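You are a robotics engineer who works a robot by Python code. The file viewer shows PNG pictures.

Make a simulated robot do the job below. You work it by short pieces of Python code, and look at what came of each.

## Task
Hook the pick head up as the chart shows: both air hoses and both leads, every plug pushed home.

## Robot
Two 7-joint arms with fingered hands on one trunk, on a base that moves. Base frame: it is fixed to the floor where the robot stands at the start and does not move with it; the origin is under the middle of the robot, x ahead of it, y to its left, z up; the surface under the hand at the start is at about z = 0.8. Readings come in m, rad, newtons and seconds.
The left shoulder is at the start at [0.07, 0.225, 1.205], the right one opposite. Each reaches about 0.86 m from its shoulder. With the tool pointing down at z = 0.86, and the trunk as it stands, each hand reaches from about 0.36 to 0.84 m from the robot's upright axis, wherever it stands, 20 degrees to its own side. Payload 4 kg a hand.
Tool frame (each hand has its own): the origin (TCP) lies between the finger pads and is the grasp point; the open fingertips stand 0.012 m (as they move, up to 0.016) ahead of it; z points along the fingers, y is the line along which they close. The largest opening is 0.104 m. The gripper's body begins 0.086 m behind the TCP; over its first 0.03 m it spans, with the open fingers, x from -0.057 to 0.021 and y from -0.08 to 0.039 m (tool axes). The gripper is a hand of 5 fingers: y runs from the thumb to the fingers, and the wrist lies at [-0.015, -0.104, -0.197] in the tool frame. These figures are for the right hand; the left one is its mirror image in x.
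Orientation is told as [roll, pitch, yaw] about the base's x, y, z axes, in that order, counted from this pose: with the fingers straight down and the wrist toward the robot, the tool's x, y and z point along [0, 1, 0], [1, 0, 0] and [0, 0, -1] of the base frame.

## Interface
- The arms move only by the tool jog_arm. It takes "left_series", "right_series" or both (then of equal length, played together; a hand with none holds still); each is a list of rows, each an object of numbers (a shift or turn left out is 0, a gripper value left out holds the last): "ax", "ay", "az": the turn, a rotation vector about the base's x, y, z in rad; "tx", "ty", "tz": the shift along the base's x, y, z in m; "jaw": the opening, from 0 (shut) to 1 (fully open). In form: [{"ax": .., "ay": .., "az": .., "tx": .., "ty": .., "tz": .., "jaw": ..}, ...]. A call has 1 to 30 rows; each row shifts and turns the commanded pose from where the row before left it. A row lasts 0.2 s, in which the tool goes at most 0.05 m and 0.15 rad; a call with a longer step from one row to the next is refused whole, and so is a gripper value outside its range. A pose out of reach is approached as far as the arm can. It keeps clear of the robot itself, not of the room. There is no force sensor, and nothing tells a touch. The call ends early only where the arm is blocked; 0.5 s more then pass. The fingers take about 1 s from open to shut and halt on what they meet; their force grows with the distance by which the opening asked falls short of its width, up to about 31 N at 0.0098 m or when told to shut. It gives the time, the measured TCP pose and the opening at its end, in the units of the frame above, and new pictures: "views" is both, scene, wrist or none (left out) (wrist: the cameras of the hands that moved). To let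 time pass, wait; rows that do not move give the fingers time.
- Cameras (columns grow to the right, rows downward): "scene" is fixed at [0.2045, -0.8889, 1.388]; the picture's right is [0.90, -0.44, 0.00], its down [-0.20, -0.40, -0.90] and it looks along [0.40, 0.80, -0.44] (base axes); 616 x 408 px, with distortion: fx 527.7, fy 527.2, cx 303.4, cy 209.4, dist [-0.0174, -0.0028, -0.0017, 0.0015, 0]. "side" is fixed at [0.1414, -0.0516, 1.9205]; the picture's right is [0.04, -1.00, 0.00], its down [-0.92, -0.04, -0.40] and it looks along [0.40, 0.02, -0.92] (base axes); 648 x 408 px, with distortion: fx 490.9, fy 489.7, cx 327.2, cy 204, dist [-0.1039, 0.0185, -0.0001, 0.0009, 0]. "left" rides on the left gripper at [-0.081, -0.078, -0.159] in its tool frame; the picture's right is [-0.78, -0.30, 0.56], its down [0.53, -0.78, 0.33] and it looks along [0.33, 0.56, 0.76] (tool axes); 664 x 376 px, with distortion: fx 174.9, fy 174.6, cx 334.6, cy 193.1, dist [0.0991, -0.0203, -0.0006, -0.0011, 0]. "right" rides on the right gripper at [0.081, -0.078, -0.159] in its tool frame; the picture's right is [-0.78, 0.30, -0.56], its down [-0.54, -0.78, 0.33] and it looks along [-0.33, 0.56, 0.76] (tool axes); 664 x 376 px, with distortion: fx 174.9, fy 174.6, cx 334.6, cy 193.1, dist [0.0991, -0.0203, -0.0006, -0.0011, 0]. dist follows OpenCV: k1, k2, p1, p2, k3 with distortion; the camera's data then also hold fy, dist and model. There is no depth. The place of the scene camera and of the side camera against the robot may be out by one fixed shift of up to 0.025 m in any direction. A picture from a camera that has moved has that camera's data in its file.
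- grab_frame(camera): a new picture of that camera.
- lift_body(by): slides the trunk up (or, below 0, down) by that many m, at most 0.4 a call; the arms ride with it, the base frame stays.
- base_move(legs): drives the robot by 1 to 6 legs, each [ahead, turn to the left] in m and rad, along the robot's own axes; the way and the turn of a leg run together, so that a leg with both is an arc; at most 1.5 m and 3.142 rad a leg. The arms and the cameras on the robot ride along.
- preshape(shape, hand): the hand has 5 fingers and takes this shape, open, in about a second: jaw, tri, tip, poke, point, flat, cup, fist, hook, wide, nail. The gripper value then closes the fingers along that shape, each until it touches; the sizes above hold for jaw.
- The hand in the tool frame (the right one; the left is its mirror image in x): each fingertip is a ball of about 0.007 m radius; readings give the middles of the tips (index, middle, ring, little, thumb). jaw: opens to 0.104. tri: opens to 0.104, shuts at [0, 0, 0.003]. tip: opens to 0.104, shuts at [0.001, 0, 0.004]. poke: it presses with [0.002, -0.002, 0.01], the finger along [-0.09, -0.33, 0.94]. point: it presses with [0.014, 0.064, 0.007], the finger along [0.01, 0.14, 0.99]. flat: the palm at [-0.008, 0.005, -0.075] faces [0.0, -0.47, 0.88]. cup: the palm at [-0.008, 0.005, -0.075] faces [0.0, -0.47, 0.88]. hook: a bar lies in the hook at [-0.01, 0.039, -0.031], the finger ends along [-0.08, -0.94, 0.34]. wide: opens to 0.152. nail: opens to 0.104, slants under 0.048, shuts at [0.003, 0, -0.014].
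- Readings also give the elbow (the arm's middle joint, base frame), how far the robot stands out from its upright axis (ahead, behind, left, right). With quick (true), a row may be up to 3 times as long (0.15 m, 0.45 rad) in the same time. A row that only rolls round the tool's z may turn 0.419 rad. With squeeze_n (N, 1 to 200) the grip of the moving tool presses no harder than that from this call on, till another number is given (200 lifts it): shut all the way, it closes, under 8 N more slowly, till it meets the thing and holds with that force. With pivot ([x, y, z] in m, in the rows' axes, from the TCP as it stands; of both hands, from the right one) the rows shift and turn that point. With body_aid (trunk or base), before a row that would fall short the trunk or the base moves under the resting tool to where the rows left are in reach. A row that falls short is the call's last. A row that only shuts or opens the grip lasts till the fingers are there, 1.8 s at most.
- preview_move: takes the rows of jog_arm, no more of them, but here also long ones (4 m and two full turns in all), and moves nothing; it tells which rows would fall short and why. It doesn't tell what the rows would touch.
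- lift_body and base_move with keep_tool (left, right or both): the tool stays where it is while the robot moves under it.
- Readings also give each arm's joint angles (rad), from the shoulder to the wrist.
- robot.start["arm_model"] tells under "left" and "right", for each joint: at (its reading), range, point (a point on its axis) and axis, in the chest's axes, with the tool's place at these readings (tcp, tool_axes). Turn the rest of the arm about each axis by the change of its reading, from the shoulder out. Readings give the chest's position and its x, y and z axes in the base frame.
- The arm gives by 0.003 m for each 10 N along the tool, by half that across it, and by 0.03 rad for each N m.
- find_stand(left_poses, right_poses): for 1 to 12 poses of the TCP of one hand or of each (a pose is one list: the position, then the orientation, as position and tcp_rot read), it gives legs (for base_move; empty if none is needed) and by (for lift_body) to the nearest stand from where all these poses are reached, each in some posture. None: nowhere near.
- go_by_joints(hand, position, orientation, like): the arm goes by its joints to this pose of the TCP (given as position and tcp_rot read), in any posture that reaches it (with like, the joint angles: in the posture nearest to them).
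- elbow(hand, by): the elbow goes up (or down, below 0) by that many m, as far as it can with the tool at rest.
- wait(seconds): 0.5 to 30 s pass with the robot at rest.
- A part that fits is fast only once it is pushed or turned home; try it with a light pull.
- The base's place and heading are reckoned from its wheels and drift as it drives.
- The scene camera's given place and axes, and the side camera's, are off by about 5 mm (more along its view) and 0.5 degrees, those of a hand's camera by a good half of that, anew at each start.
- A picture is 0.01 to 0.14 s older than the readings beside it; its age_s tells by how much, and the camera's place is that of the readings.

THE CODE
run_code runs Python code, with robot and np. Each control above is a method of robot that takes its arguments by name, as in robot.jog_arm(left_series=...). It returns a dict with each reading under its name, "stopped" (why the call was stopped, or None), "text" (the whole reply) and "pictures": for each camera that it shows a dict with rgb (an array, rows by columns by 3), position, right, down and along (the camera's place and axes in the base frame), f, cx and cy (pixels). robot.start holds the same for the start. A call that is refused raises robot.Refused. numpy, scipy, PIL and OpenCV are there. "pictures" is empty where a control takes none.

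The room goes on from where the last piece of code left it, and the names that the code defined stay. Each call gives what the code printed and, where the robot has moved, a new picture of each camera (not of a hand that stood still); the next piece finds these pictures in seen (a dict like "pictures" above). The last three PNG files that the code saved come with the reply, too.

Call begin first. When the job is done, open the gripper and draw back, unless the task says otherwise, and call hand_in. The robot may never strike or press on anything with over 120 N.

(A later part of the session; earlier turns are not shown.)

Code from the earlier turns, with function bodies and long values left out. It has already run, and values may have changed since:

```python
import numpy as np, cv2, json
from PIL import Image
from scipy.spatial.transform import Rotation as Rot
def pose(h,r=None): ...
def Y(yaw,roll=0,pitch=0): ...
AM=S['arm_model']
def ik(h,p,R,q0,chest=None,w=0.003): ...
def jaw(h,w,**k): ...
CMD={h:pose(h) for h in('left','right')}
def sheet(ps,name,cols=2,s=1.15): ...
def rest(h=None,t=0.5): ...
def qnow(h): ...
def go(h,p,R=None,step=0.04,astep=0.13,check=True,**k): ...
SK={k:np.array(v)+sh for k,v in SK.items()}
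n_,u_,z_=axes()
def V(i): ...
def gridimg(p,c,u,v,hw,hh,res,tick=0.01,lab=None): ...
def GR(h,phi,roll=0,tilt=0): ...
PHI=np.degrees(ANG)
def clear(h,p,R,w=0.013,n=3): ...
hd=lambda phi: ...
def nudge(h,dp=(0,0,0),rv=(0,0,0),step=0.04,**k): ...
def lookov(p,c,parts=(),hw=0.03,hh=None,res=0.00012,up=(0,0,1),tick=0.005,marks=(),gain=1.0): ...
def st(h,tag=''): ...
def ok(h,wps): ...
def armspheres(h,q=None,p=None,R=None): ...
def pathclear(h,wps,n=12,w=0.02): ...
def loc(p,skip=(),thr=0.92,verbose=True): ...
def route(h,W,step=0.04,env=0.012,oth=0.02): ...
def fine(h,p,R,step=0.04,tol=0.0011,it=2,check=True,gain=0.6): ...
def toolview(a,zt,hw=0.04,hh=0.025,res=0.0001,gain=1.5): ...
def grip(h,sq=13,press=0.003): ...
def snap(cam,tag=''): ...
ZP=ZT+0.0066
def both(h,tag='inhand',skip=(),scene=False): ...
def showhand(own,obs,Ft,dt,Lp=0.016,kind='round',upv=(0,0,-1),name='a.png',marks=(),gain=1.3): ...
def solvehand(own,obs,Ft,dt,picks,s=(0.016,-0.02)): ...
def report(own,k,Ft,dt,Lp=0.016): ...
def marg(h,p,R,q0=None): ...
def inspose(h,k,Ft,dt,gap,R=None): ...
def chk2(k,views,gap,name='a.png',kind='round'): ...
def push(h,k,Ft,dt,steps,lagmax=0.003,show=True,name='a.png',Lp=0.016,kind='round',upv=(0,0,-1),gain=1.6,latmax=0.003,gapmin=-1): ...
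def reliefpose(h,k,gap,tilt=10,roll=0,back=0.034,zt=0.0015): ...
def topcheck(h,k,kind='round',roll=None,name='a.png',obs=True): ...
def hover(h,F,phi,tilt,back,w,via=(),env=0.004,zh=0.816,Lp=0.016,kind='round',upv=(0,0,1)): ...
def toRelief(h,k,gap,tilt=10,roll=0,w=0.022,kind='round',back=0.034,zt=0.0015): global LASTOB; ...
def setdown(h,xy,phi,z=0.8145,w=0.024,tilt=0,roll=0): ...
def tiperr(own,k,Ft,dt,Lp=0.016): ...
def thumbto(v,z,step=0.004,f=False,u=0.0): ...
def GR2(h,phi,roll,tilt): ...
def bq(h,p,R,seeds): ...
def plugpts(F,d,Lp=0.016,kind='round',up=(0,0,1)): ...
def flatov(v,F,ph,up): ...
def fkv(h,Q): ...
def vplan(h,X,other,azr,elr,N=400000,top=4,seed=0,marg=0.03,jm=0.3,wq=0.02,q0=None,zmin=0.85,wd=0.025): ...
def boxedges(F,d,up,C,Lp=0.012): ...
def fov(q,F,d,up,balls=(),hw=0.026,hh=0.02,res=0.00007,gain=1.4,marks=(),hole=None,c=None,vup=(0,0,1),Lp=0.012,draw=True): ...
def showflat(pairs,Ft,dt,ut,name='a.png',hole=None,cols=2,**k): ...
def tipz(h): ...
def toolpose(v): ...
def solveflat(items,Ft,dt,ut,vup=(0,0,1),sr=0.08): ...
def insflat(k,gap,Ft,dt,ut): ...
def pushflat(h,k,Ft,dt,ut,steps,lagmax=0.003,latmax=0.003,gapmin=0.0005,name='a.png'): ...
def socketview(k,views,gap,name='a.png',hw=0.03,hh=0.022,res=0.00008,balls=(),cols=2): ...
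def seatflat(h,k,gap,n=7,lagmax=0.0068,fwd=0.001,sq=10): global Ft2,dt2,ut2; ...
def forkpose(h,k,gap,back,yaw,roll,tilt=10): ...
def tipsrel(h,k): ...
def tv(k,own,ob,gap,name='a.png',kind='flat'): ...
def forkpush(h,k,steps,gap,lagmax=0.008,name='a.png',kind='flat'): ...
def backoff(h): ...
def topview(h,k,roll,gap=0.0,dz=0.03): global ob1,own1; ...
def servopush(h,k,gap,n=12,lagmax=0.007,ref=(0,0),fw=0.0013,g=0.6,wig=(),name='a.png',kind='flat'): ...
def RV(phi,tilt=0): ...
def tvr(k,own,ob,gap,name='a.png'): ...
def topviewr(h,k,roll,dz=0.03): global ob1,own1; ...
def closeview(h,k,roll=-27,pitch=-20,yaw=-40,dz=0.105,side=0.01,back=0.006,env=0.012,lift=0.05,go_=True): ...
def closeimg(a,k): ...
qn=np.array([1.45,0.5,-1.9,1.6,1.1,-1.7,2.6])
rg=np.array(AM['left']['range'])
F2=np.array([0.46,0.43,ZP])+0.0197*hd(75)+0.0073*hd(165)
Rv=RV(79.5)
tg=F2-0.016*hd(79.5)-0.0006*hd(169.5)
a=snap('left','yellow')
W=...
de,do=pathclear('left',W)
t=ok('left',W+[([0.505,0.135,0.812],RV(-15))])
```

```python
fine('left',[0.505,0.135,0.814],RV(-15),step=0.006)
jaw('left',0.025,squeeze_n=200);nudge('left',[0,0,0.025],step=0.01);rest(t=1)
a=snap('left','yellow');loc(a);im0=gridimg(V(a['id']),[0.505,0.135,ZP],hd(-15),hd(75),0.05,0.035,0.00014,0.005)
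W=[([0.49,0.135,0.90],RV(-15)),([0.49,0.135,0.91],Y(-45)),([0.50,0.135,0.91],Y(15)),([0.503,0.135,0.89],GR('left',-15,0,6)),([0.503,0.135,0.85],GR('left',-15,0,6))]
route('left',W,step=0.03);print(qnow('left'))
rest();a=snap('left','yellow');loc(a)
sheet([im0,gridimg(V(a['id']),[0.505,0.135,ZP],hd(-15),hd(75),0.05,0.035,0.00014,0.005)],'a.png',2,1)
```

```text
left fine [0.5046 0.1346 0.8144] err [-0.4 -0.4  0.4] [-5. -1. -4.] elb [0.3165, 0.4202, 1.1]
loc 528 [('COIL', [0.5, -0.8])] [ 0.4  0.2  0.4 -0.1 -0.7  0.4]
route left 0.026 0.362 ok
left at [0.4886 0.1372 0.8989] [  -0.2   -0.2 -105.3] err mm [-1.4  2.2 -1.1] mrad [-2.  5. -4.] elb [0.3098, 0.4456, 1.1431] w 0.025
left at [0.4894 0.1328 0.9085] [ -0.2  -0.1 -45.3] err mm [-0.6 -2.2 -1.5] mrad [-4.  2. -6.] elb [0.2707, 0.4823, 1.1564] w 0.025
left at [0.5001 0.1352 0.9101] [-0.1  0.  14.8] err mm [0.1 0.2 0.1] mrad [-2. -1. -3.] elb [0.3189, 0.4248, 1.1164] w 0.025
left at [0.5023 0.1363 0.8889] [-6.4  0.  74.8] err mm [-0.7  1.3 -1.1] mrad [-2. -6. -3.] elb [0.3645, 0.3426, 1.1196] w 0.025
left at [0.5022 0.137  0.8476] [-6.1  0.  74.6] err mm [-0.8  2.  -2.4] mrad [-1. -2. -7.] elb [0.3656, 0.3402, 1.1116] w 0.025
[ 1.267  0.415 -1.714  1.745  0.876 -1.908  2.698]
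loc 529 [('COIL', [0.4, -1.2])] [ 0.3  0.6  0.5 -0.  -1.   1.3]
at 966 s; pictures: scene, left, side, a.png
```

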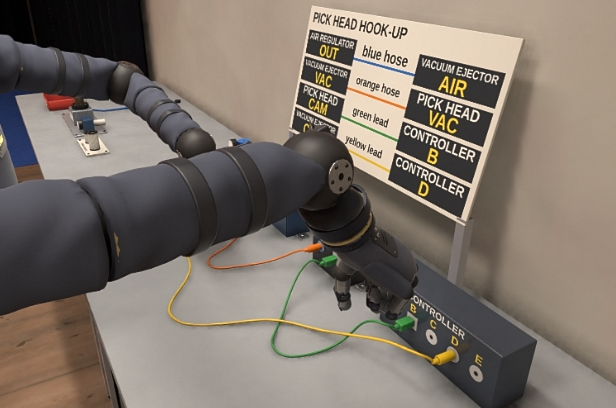

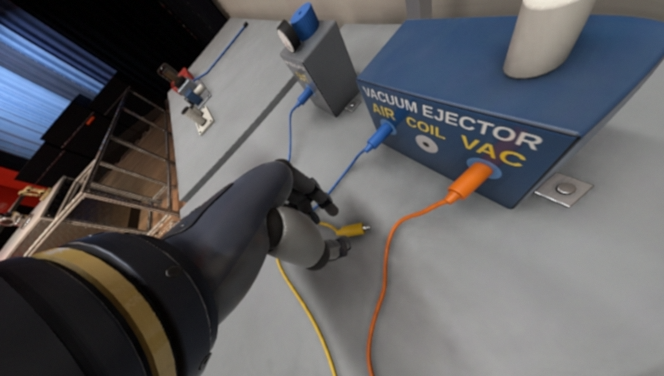

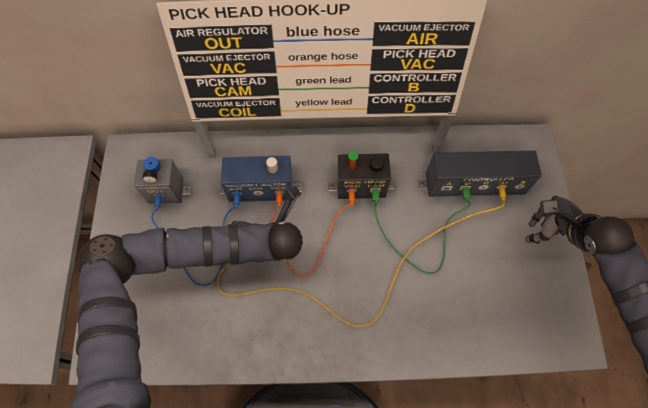

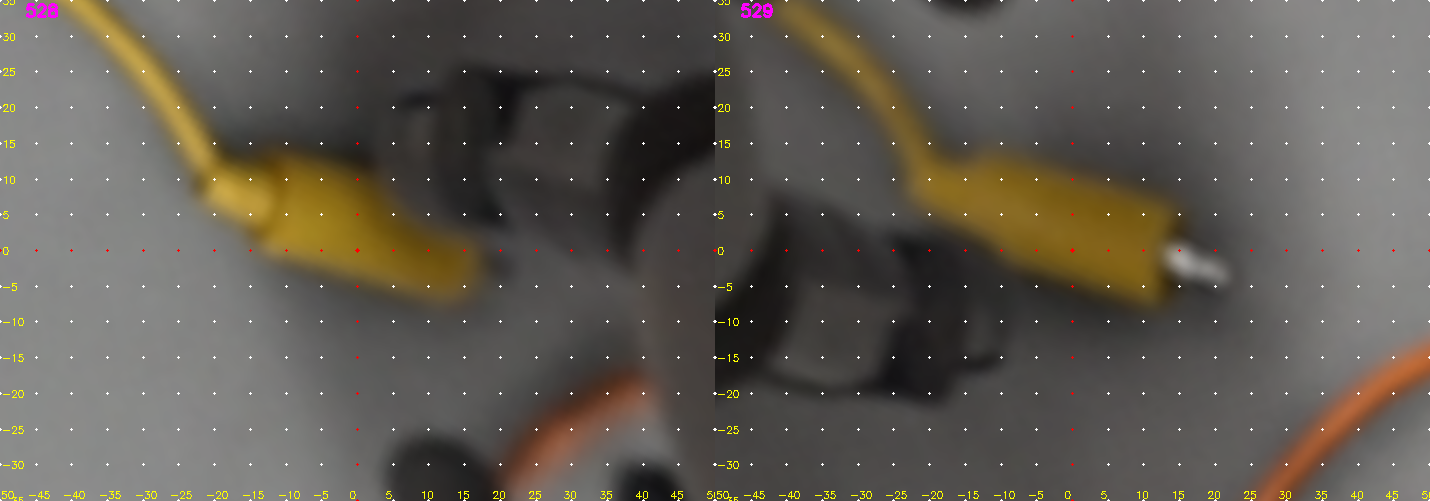

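```python
Rc_=GR('left',PHI,-15,6);pc=SK['COIL']-0.017*n_-0.004*Rc_[:,2]
qc,e=ik('left',pc,Rc_,qnow('left'));print(qc.round(2),e,clear('left',pc,Rc_,0.013))
Rf=forkpose('left','COIL',0.002,0.0375,10,-10);qf,e=ik('left',Rf[0],Rf[1],qc);print(qf.round(2),e)
oth=np.r_[armspheres('left',qc),armspheres('left',qf),armspheres('left')]
print(qnow('right'))
vpA=vplan('right',SK['COIL']-0.015*n_,oth,(235,262),(12,32),marg=0.025)
```

```text
[ 1.27  0.34 -1.52  1.27  1.03 -1.71  2.59] 3.8200300744160885e-05 [(7.5, 'ej', 'idx3'), (22.8, 'muf', 'thenar'), (37.6, 'table', 'idx')]
[ 1.25  0.31 -1.54  1.32  0.99 -1.84  2.86] 1.5638252367421328e-05
[ 1.689  1.517 -1.738  1.805  1.44  -1.009  0.787]
0 [0.721 0.043 0.934] [-54. -36.  82.] dist 0.172 az 243 el 20 uv 159 75 [ 0.96  0.33 -1.29  1.22  1.81  0.18 -1.5 ]
1 [ 0.681 -0.005  1.025] [-89. -34. 123.] dist 0.256 az 258 el 15 uv 85 48 [ 1.18  0.53 -1.63  1.23  0.81  0.79 -0.55]
2 [0.391 0.087 0.91 ] [-145.   78.  131.] dist 0.251 az 242 el 23 uv 98 46 [ 0.83  0.62 -1.37  1.83 -1.29  0.67 -0.96]
3 [0.7   0.022 0.953] [-49. -45.  79.] dist 0.204 az 240 el 22 uv 125 120 [ 0.8   0.38 -1.06  1.35  1.44  0.09 -1.15]
at 966 s; pictures: none, as the robot has not moved
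```

```python
Pr,Rr3,qr=vpA[3]
route('right',[([0.56,-0.28,1.02],Y(25,-15,-25)),([0.64,-0.13,1.02],Y(65,-38,-42)),([0.665,-0.09,1.01],Rr3)],env=0.02,oth=0.03);print(qnow('right'))
Fy=np.array([0.505,0.135,ZP])+0.014*hd(-15)-0.0007*hd(75)
tg,Rk=hover('left',Fy,-30,6,0.017,0.025)
```

```text
route right 0.033 0.113 ok
right at [ 0.5625 -0.2774  1.021 ] [-14.7 -24.9  24.6] err mm [2.5 2.6 1. ] mrad [ 3.  4. -4.] elb [0.1734, -0.5389, 1.2052] w 0.0241
right at [ 0.6405 -0.1272  1.0212] [-38.  -41.8  65.1] err mm [0.5 2.8 1.2] mrad [-4.  2.  2.] elb [0.2589, -0.484, 1.1216] w 0.024
right at [ 0.6654 -0.0894  1.0112] [-48.8 -45.   79. ] err mm [0.4 0.6 1.2] mrad [-1.  5. -1.] elb [0.2563, -0.4318, 1.0312] w 0.024
[ 0.778  0.731 -0.984  1.67  -0.946 -0.021  1.4  ]
tg [0.5033 0.1394 0.8124] [(-0.9, 'table', 'idx'), (90.0, 'ej', 'idx3'), (125.9, 'muf', 'cam'), (146.8, 'ph', 'cam')]
ok
route left 0.032 0.11 ok
left at [0.5015 0.1399 0.8779] [-6.1 -0.1 59.8] err mm [-1.8  0.5 -2.1] mrad [ 1. -3. -3.] elb [0.3608, 0.3658, 1.1428] w 0.025
left at [0.5021 0.1386 0.8419] [-6.2 -0.1 59.8] err mm [-1.2 -0.8 -3.1] mrad [-1. -3. -3.] elb [0.3593, 0.3611, 1.1219] w 0.025
[ 1.299  0.48  -1.789  1.845  0.77  -1.78   2.527]
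left fine [0.5026 0.1386 0.8321] err [-0.7 -0.8  0.1] [ 0. -2. -2.] elb [0.3582, 0.3543, 1.115]
left fine [0.5031 0.1405 0.8164] err [-0.2  1.1  0.4] [ 1. -3. -2.] elb [0.3591, 0.3559, 1.1085]
 left w 0.025 tips [[-0.2, 19.3, 3.9], [8.9, -3.9, -47.0], [-0.2, -19.6, 3.1]] tcp [0.5032 0.1404 0.8163] [-6.1 -0.1 59.8]
at 977 s; pictures: scene, right, left, side, a.png
```

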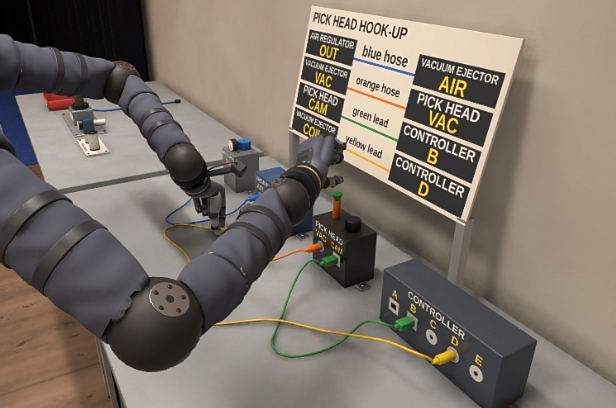

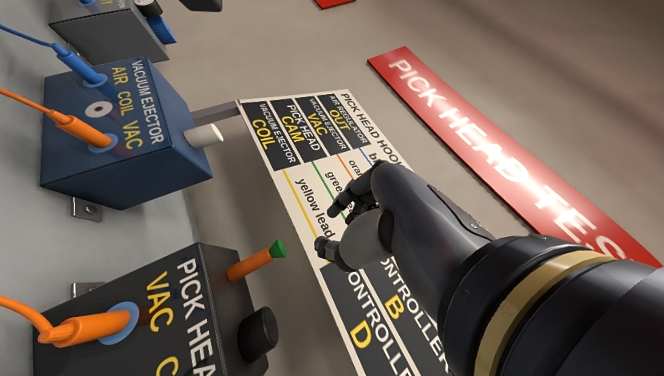

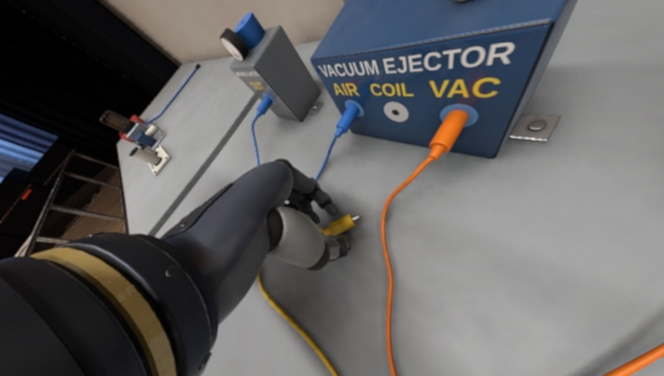

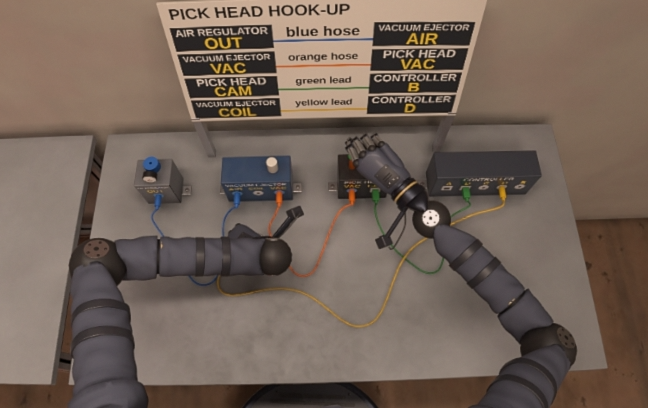

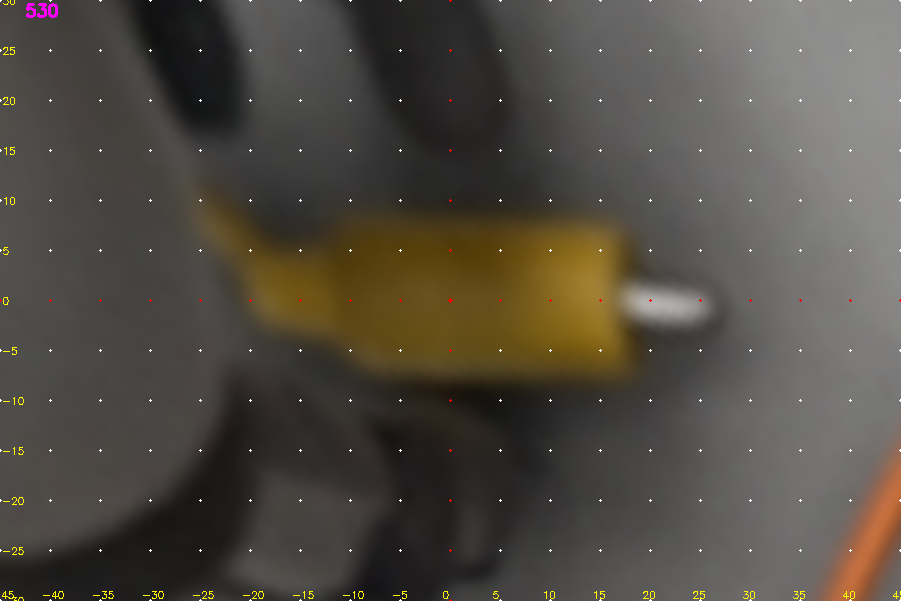

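```python
grip('left',sq=9)
route('left',[([0.52,0.137,0.855],GR('left',-15,-8,6)),([0.575,0.132,0.855],Rc_)],step=0.015,env=0.01);st('left')
route('right',[(Pr+[-0.01,-0.02,0.035],Rr3),(Pr+[0,0,0.003],Rr3)],step=0.03,env=0.015,oth=0.025);print(qnow('right'))
Ft=np.array([-0.0168,-0.001,0.0065]);dt=np.array([-0.993,0,0.12])
own,ob=both('left');st('left')
showhand(own,[ob],Ft,dt,0.0098,marks=[SK['COIL']])
```

```text
contact cmd 0.8100 left w 0.0257 tips [[-0.2, 19.3, 3.9], [8.9, -3.9, -47.0], [-0.2, -19.6, 3.1]] tcp [0.5025 0.139  0.8127] [-6.2  0.  59.9]
4N left w 0.0118 tips [[-0.1, 13.6, 4.0], [9.3, -4.1, -46.7], [0.0, -16.2, 3.0]] tcp [0.5014 0.1379 0.8122] [-6.2  0.1 59.8]
press left w 0.0063 tips [[-1.0, 9.8, 4.7], [9.3, -2.6, -50.6], [0.7, -14.3, 3.1]] tcp [0.502  0.1378 0.8112] [-6.3  0.1 59.8]
sq left w 0.0063 tips [[-1.0, 9.8, 4.7], [9.8, -3.3, -57.1], [0.7, -14.3, 3.1]] tcp [0.502  0.1378 0.8112] [-6.3  0.1 59.8]
lifted left w 0.0061 tips [[-1.0, 9.8, 4.7], [8.9, -1.2, -58.8], [-0.1, -12.9, 3.2]] tcp [0.5023 0.1405 0.8287] [-6.2 -0.1 59.9]
route left 0.015 0.119 ok
left at [0.5178 0.1369 0.8551] [-5.7  7.9 74.3] err mm [-2.2 -0.1  0.1] mrad [3. 6. 2.] elb [0.3595, 0.3594, 1.119] w 0.0061
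left at [0.5736 0.1316 0.854 ] [-6.4 14.7 92.3] err mm [-1.4 -0.4 -1. ] mrad [ 4. -2.  0.] elb [0.3663, 0.3356, 1.1177] w 0.0061
 left w 0.0061 tips [[-1.0, 9.8, 4.7], [8.9, -1.2, -58.8], [-0.1, -12.4, 2.7]] tcp [0.5736 0.1316 0.854 ] [-6.4 14.7 92.3]
route right 0.023 0.052 ok
right at [0.6899 0.0045 0.9895] [-48.8 -45.2  78.8] err mm [-0.2  2.3  1.2] mrad [ 2.  5. -4.] elb [0.3048, -0.3636, 1.0202] w 0.024
right at [0.7022 0.0234 0.9578] [-48.7 -45.2  79. ] err mm [2.1 1.2 1.5] mrad [ 2.  6. -1.] elb [0.2915, -0.3188, 0.9814] w 0.024
[ 0.742  0.33  -0.927  1.347 -1.065  0.002  1.258]
loc 532 [] [0. 0. 0. 0. 0. 0.]
 left w 0.0061 tips [[-1.0, 9.8, 4.7], [8.9, -1.2, -58.8], [-0.1, -12.4, 2.7]] tcp [0.5739 0.1322 0.8544] [-6.1 15.1 92.3]
at 988 s; pictures: scene, right, left, side, a.png
```

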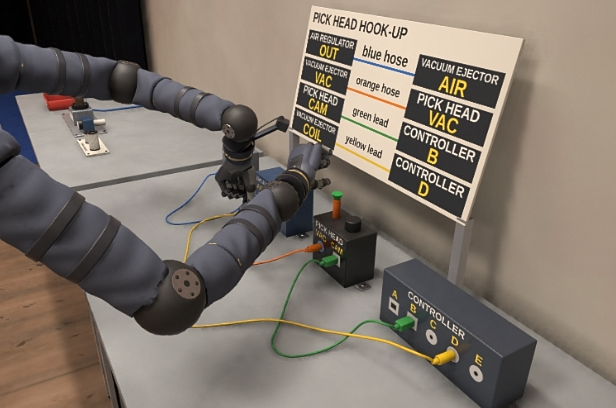

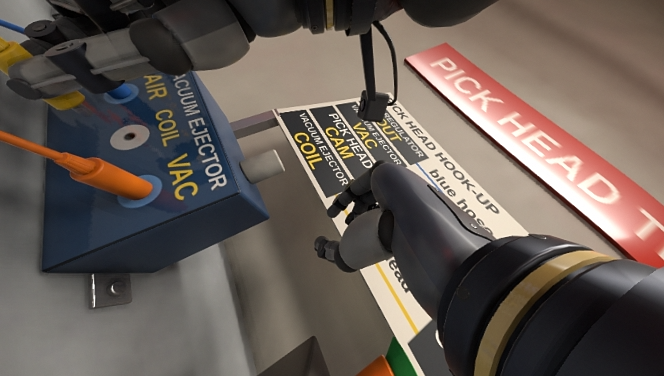

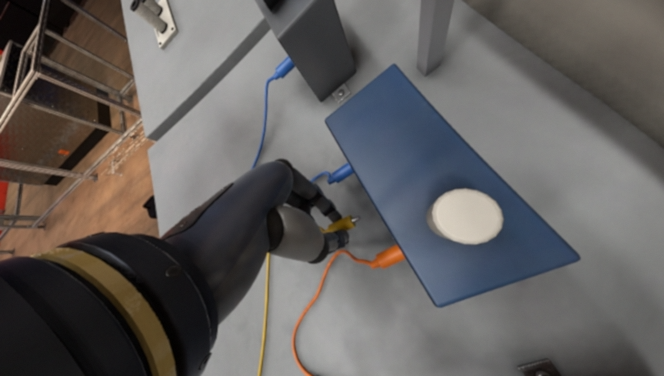

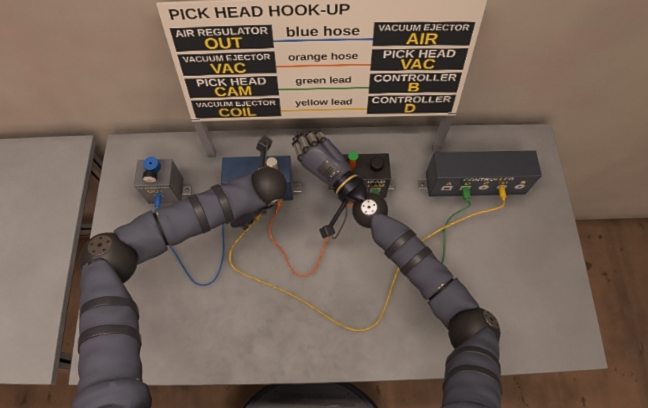

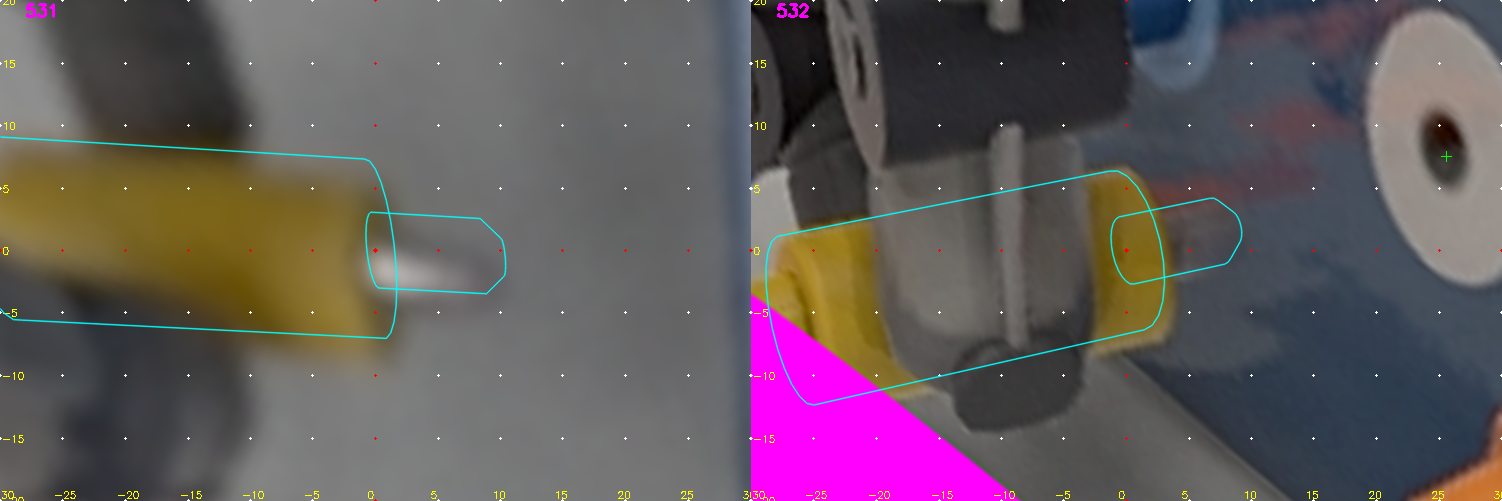

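```python
loc(ob,thr=0.8)
Ft,dt=solvehand(own,[ob],Ft,dt,[[(0.0,-1.6),(0,-1.3),(0,-0.7)],[(0.3,-1.0),(0.5,-0.9),(0.3,-0.7)]],s=(0.007,0.0,-0.022))
p_,R_=inspose('left','COIL',Ft,dt,0.013);print(np.degrees(Rot.from_matrix(R_@Rc_.T).as_rotvec()),clear('left',p_+0.013*n_,R_,0.013),pathclear('left',[(p_+0.013*n_,R_)]))
fine('left',p_,R_,step=0.008)
own,ob=both('left');loc(ob,thr=0.8);LASTOB=ob;report(own,'COIL',Ft,dt,0.0098);st('left')
showhand(own,[ob],Ft,dt,0.0098,marks=[SK['COIL']],gain=1.6)
```

```text
loc 532 [('COIL', [-0.1, 0.6])] [-0.1 -0.1 -0.4 -1.  -0.3  0.4]
Ft [-16.6  -2.    7.2] dt [-0.991 -0.021  0.13 ] res [ 0.03  0.08  0.04 -0.04  0.05 -0.08  0.18  0.01 -0.12 -0.01 -0.19  0.04]
[ 0.0632 -0.9208  3.124 ] [(7.7, 'ej', 'th3'), (23.6, 'muf', 'thenar'), (38.2, 'table', 'idx')] (np.float64(0.008), np.float64(0.05))
left fine [0.5923 0.1355 0.8554] err [-0.4 -0.2  0.6] [-0.  5. -3.] elb [0.3725, 0.3266, 1.1135]
loc 534 [] [0. 0. 0. 0. 0. 0.]
loc 534 [] [0. 0. 0. 0. 0. 0.]
tip rel socket (along,right,up) mm [-3.   0.5  0.2] dir (right,up) deg [ 0.1 -0.2] shoulder gap 12.8
 left w 0.0061 tips [[-1.0, 9.8, 4.7], [8.9, -1.2, -58.8], [-0.1, -12.4, 2.7]] tcp [0.5922 0.1356 0.8555] [-7.  14.9 95.1]
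at 990 s; pictures: scene, left, side, a.png
```

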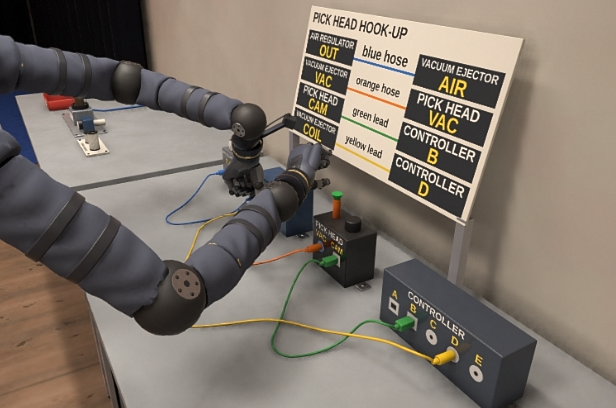

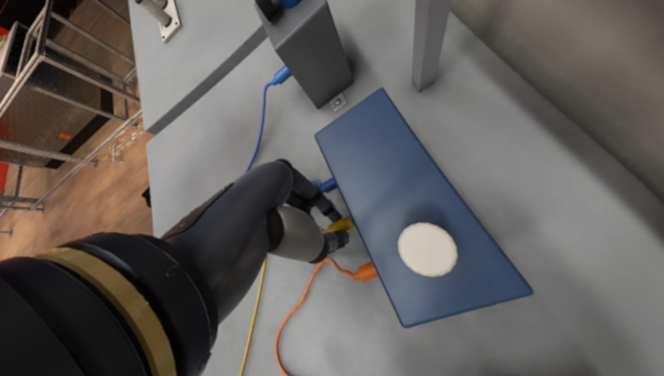

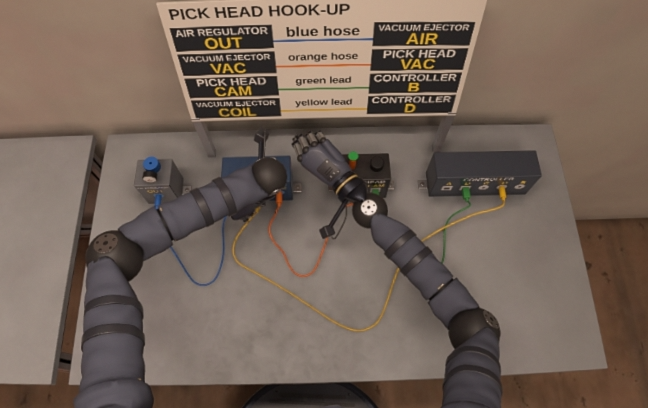

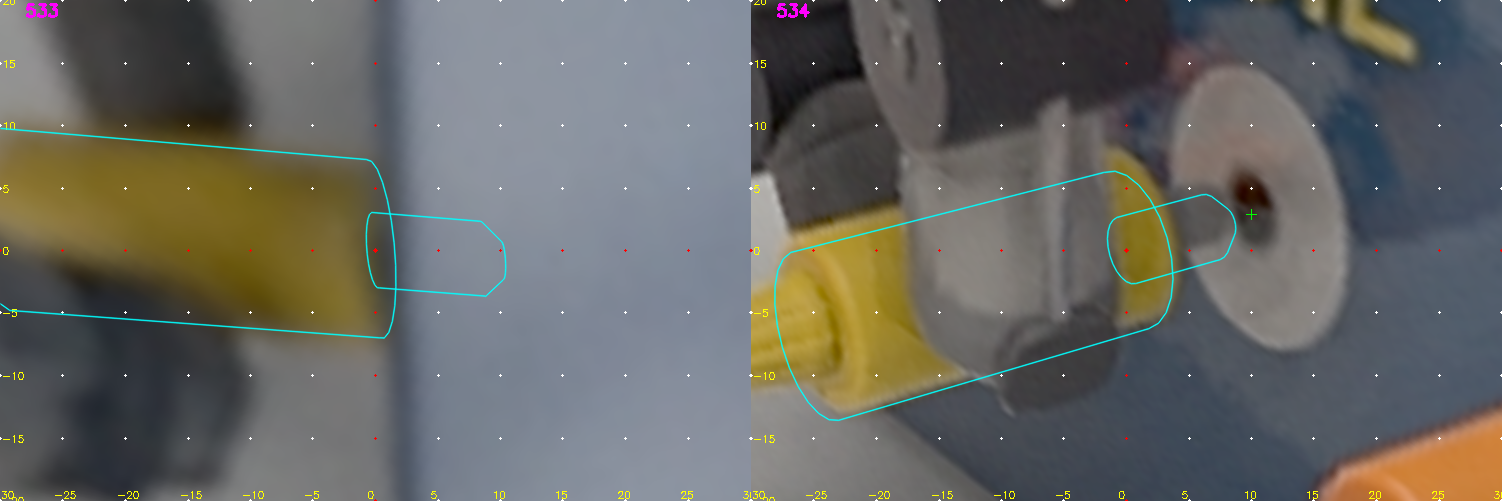

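```python
push('left','COIL',Ft,dt,[0.001*n_-0.0004*u_-0.0006*z_]+[0.0015*n_]*7,lagmax=0.0034,Lp=0.0098,gain=1.6)
```

```text
gap 11.0 right 0.0 up 0.2 lag -1.1 rot [ 0.  3. -2.] w 0.0061 [[-1.0, 9.8, 4.7], [-0.1, -12.4, 2.7]]
gap 10.5 right -0.1 up -0.1 lag 0.0 rot [-0.  4. -3.] w 0.0061 [[-1.0, 9.8, 4.7], [-0.1, -12.4, 2.7]]
gap 10.2 right -1.4 up 0.5 lag 1.1 rot [ 1.  4. -3.] w 0.006 [[-1.0, 9.8, 4.7], [-0.1, -12.4, 2.7]]
gap 8.6 right -2.6 up 0.8 lag 1.0 rot [ 1.  4. -3.] w 0.0055 [[-1.0, 9.8, 4.7], [1.4, -11.7, 2.7]]
gap 8.3 right -2.7 up 0.5 lag 2.2 rot [ 1.  4. -3.] w 0.0055 [[-1.0, 9.8, 4.7], [1.4, -11.7, 2.7]]
gap 5.1 right -2.5 up -0.0 lag 0.5 rot [ 2.  7. -1.] w 0.0055 [[-1.0, 9.8, 4.7], [1.4, -11.7, 2.7]]
gap 4.8 right -1.3 up -0.7 lag 1.7 rot [ 2.  7. -1.] w 0.0058 [[-1.0, 9.8, 4.7], [1.4, -11.7, 2.7]]
gap 4.4 right -1.0 up -0.8 lag 2.8 rot [ 2.  7. -1.] w 0.0058 [[-1.0, 9.8, 4.7], [1.4, -11.7, 2.7]]
at 995 s; pictures: scene, left, side, a.png
```

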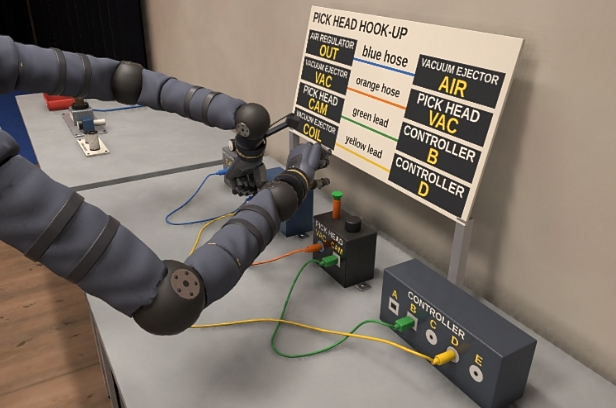

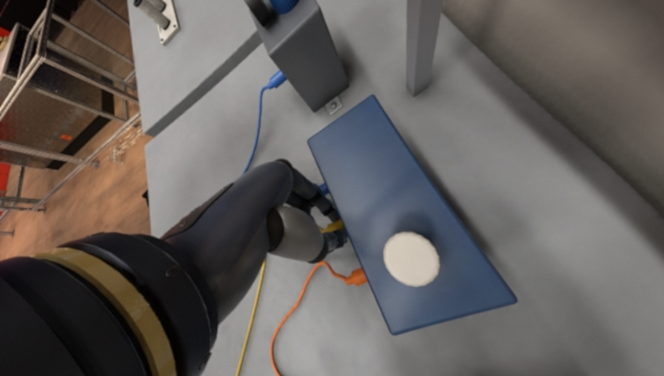

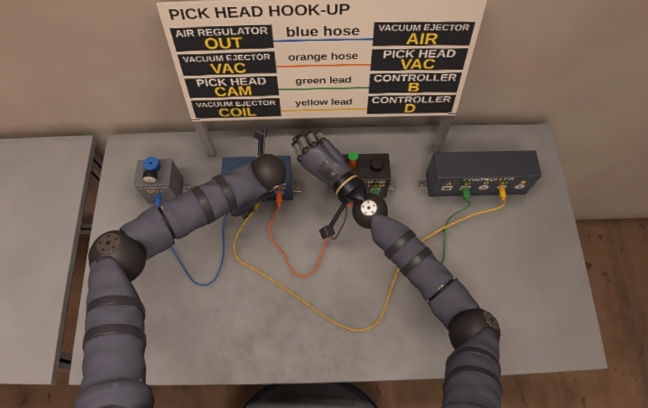

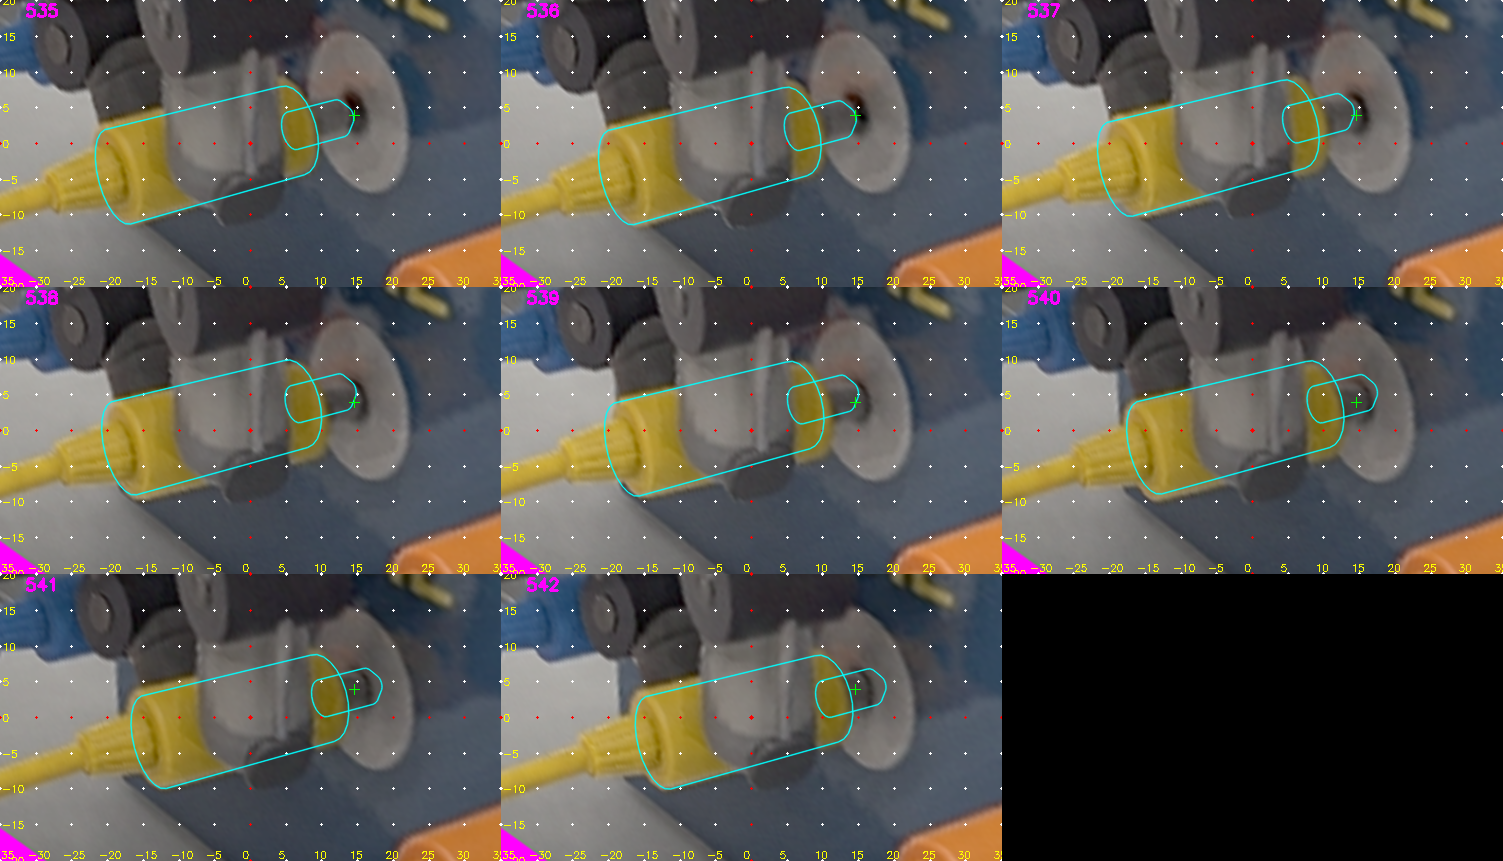

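```python
push('left','COIL',Ft,dt,[0.0012*n_+0.0008*u_,0.001*n_+0.0005*u_],lagmax=0.005,Lp=0.0098,show=False)
p,R=pose('left');e=CMD['left'][0]-p
nudge('left',-(e@n_-0.001)*n_-0.5*(e@u_)*u_,step=0.004)
jaw('left',0.022,squeeze_n=200)
tg,Rr=forkpose('left','COIL',0.0045,0.0375,8,-12)
print(ok('left',[(tg,Rr),(tg+0.02*n_,Rr)]),pathclear('left',[(tg,Rr),(tg+0.012*n_,Rr)]))
fine('left',tg,Rr,step=0.006);print(qnow('left'))
own,ob=both('left');LASTOB=ob;print(tipsrel('left','COIL'));tvr('COIL',own,ob,0.0045)
```

```text
gap 3.6 right -1.8 up -1.7 lag 3.3 rot [ 1.  9. -2.] w 0.0064 [[-1.7, 10.8, 3.6], [1.4, -11.7, 2.7]]
gap 3.6 right -1.0 up -0.2 lag 4.2 rot [ 1.  9. -2.] w 0.0065 [[-1.7, 10.8, 3.6], [1.4, -11.7, 2.7]]
ok (np.float64(0.01), np.float64(0.047))
left fine [0.58   0.1344 0.853 ] err [-0.6  1.  -0.1] [ 1. -3.  1.] elb [0.371, 0.3186, 1.1095]
[ 1.255  0.351 -1.539  1.381  1.    -1.805  2.848]
loc 544 [] [0. 0. 0. 0. 0. 0.]
[[-43.7, -18.4, -4.8], [-40.7, 16.1, 3.1]]
at 1000 s; pictures: scene, left, side, a.png
```

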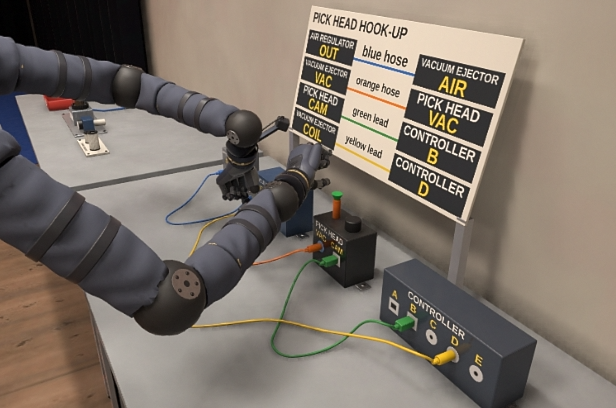

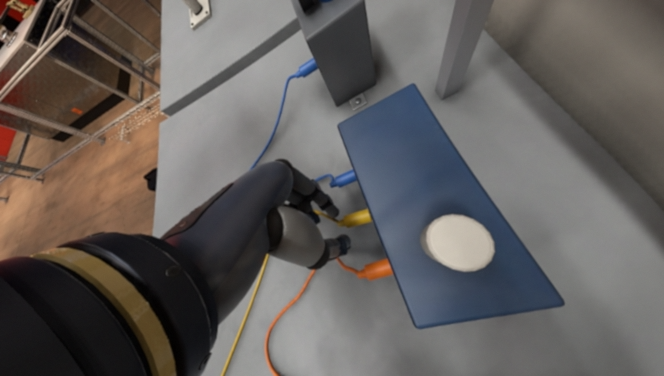

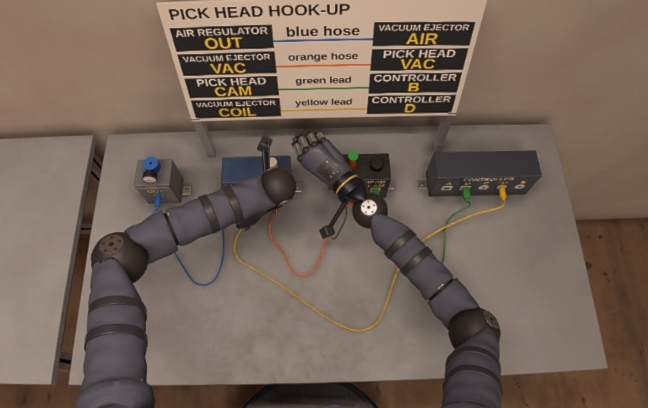

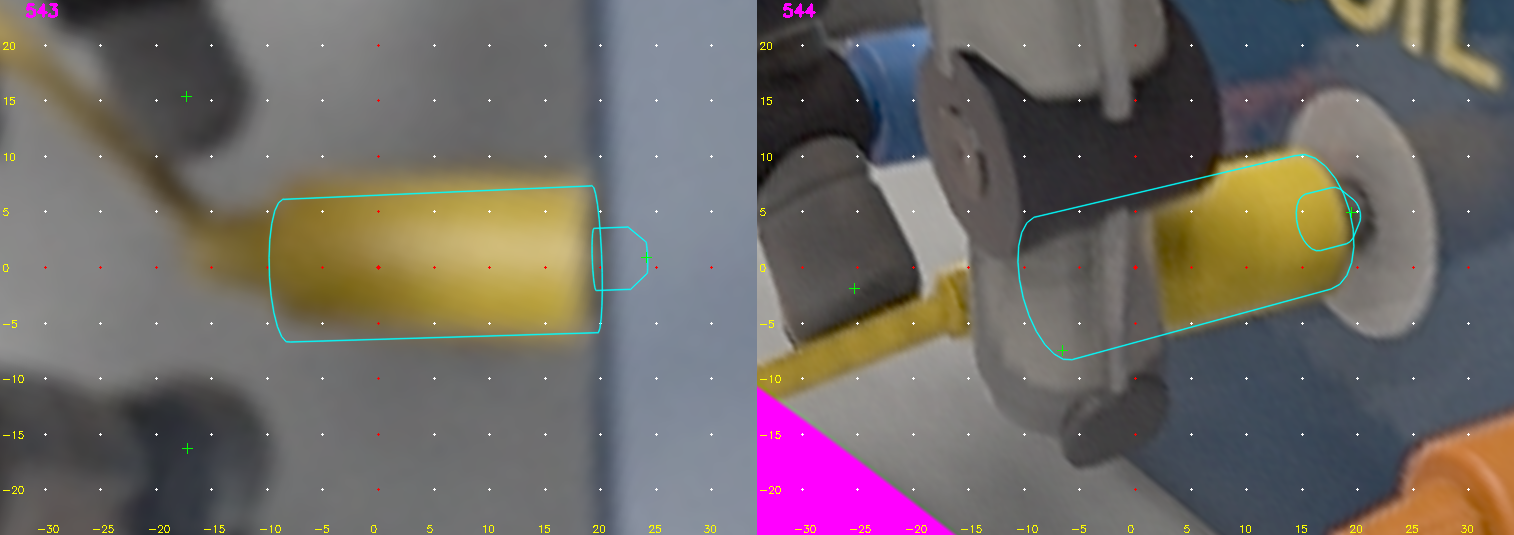

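```python
nudge('left',0.001*n_)
jaw('left',0.003,squeeze_n=200)
servopush('left','COIL',0.0,n=24,lagmax=0.0062,ref=(0.0,0.0002),wig=[(0.8,0),(0,0.8),(0,-0.8),(0,0)],kind='round')
```

```text
546 idx -40.9 th -39.3 mid r -1.3 z -1.0 | lag 0.8 r 0.7 u 0.5 spread 20.7
547 idx -40.3 th -40.3 mid r 1.0 z -0.4 | lag 2.5 r 0.0 u 0.6 spread 19.6
548 idx -39.1 th -38.5 mid r -0.3 z 0.7 | lag 1.9 r 0.7 u 0.1 spread 19.6
549 idx -38.2 th -38.5 mid r 1.1 z 0.4 | lag 2.4 r -1.0 u -0.0 spread 18.4
550 idx -38.1 th -37.6 mid r 1.5 z 0.3 | lag 3.6 r -1.7 u 0.3 spread 18.7
551 idx -36.5 th -36.9 mid r -1.1 z 0.8 | lag 3.6 r -0.9 u -0.3 spread 18.2
552 idx -36.3 th -36.7 mid r -2.0 z 0.4 | lag 4.7 r 0.6 u -0.3 spread 18.2
553 idx -35.6 th -36.0 mid r -1.2 z -0.9 | lag 5.3 r 1.0 u 0.9 spread 18.2
554 idx -35.5 th -35.9 mid r -0.4 z -0.2 | lag 6.5 r 0.9 u 0.8 spread 18.2
555 idx -34.4 th -34.8 mid r -0.4 z 0.3 | lag 5.4 r 1.7 u 0.6 spread 18.2
556 idx -34.3 th -34.0 mid r 0.8 z 0.6 | lag 6.5 r 1.5 u 0.9 spread 19.8
557 idx -34.3 th -34.0 mid r 0.6 z 0.7 | lag 6.5 r 1.3 u 0.0 spread 19.8
558 idx -34.7 th -34.1 mid r 1.1 z 0.7 | lag 6.7 r 0.9 u -0.2 spread 18.7
at 1011 s; pictures: scene, left, side, a.png
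```

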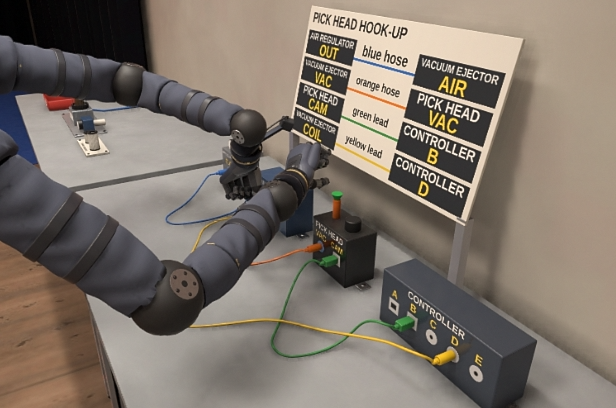

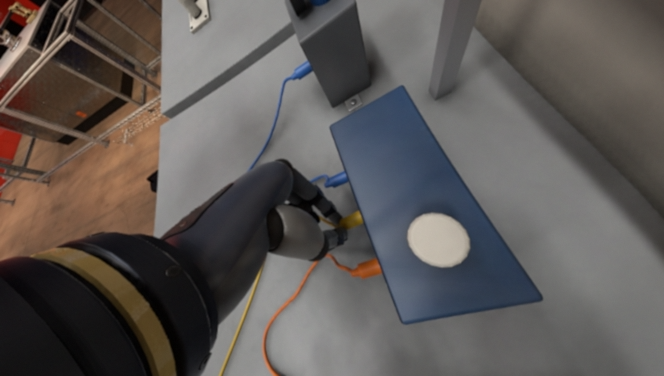

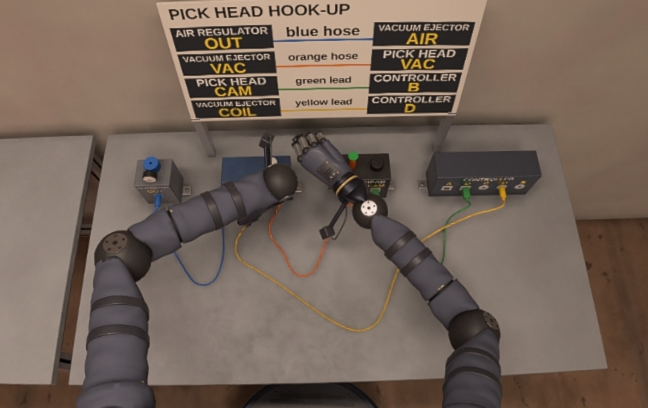

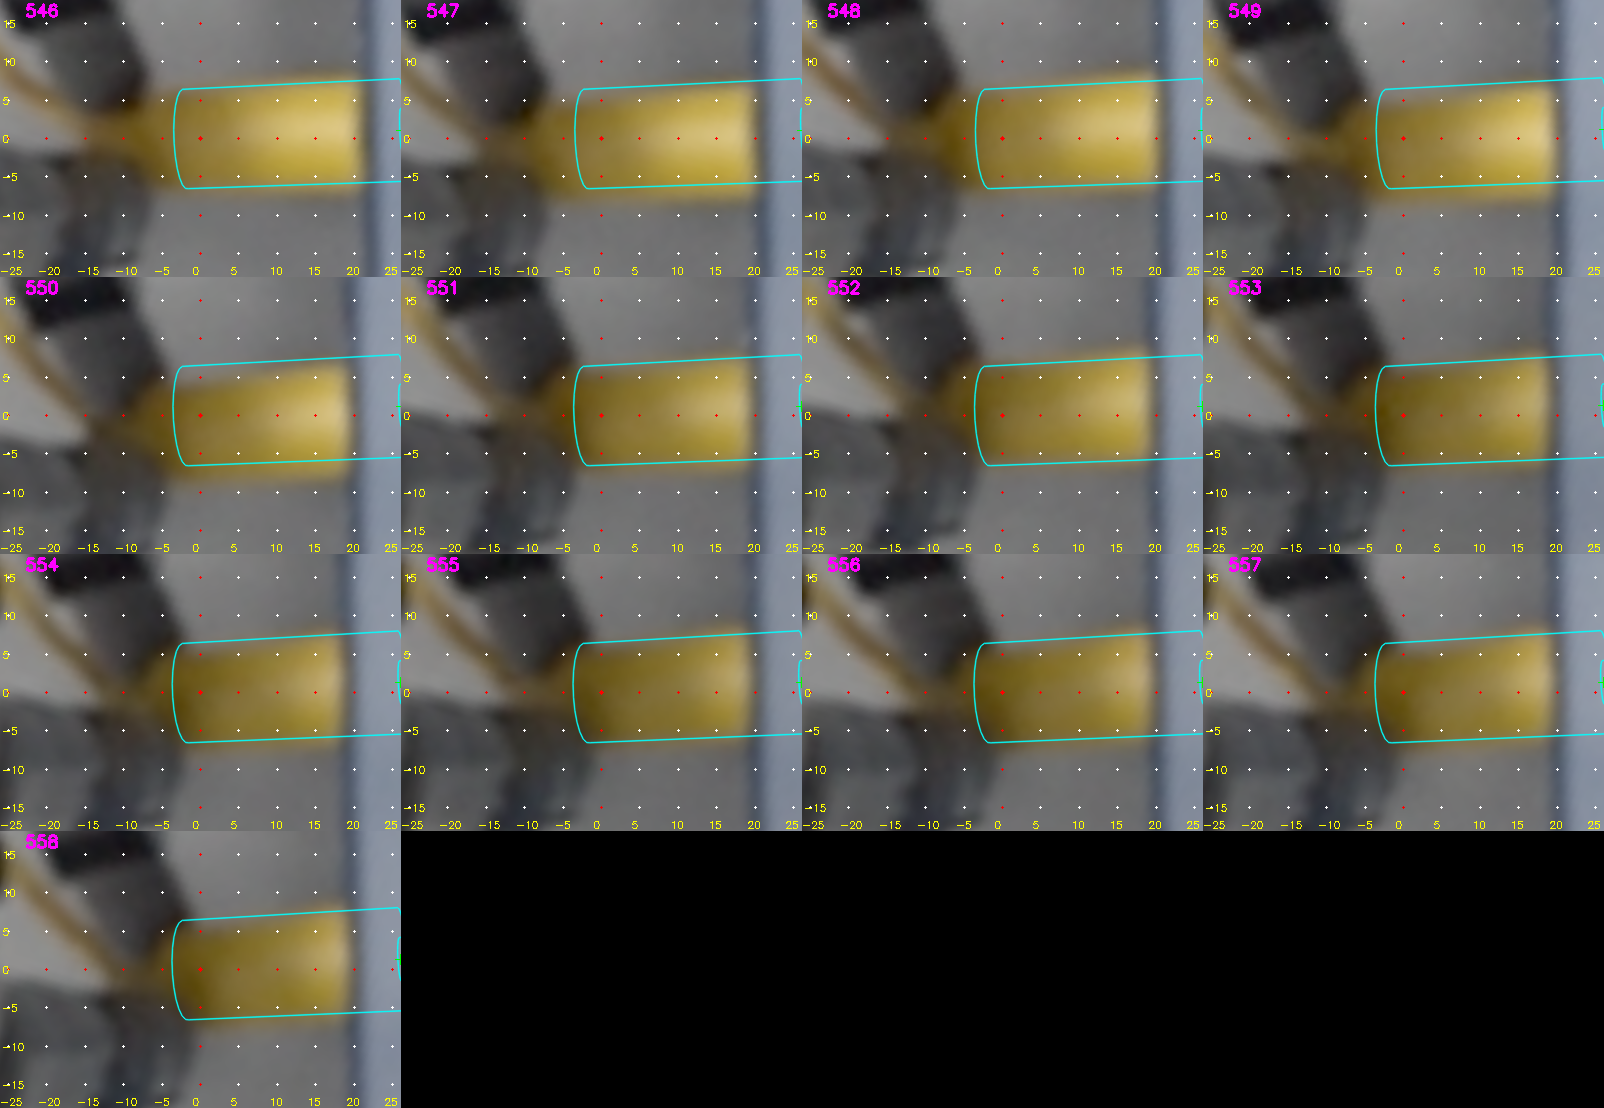

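```python
own,ob=both('left')
servopush('left','COIL',0.0,n=9,lagmax=0.0078,ref=(-0.0003,0.0),wig=[(-0.8,0),(0,-0.8),(0,0.6),(0,0)],kind='round',name='b.png')
own2,ob2=both('left')
sheet([lookov(V(v['id']),SK['COIL']-0.012*n_,plugpts(SK['COIL'],n_,0.002),0.026,0.018,0.00007,gain=1.5,marks=[SK['COIL']]) for v in(ob,ob2)],'a.png',2,1)
```

```text
loc 560 [] [0. 0. 0. 0. 0. 0.]
562 idx -34.1 th -33.4 mid r 2.4 z -0.1 | lag 7.3 r -1.3 u 0.0 spread 18.9
563 idx -32.5 th -31.9 mid r 1.8 z 0.7 | lag 7.0 r -2.0 u -0.7 spread 18.9
564 idx -32.0 th -31.4 mid r -0.1 z 0.5 | lag 7.8 r -1.3 u -0.9 spread 18.9
565 idx -31.9 th -31.3 mid r -0.3 z 0.4 | lag 7.7 r -1.7 u -1.1 spread 18.9
566 idx -31.9 th -31.3 mid r -0.2 z 0.4 | lag 7.7 r -1.8 u -1.8 spread 18.9
567 idx -31.5 th -31.3 mid r 0.6 z 0.9 | lag 7.7 r -2.1 u -2.4 spread 17.9
568 idx -31.4 th -31.2 mid r 0.8 z 0.8 | lag 7.6 r -2.8 u -2.8 spread 17.9
loc 570 [] [0. 0. 0. 0. 0. 0.]
at 1015 s; pictures: scene, left, side, b.png, a.png
```

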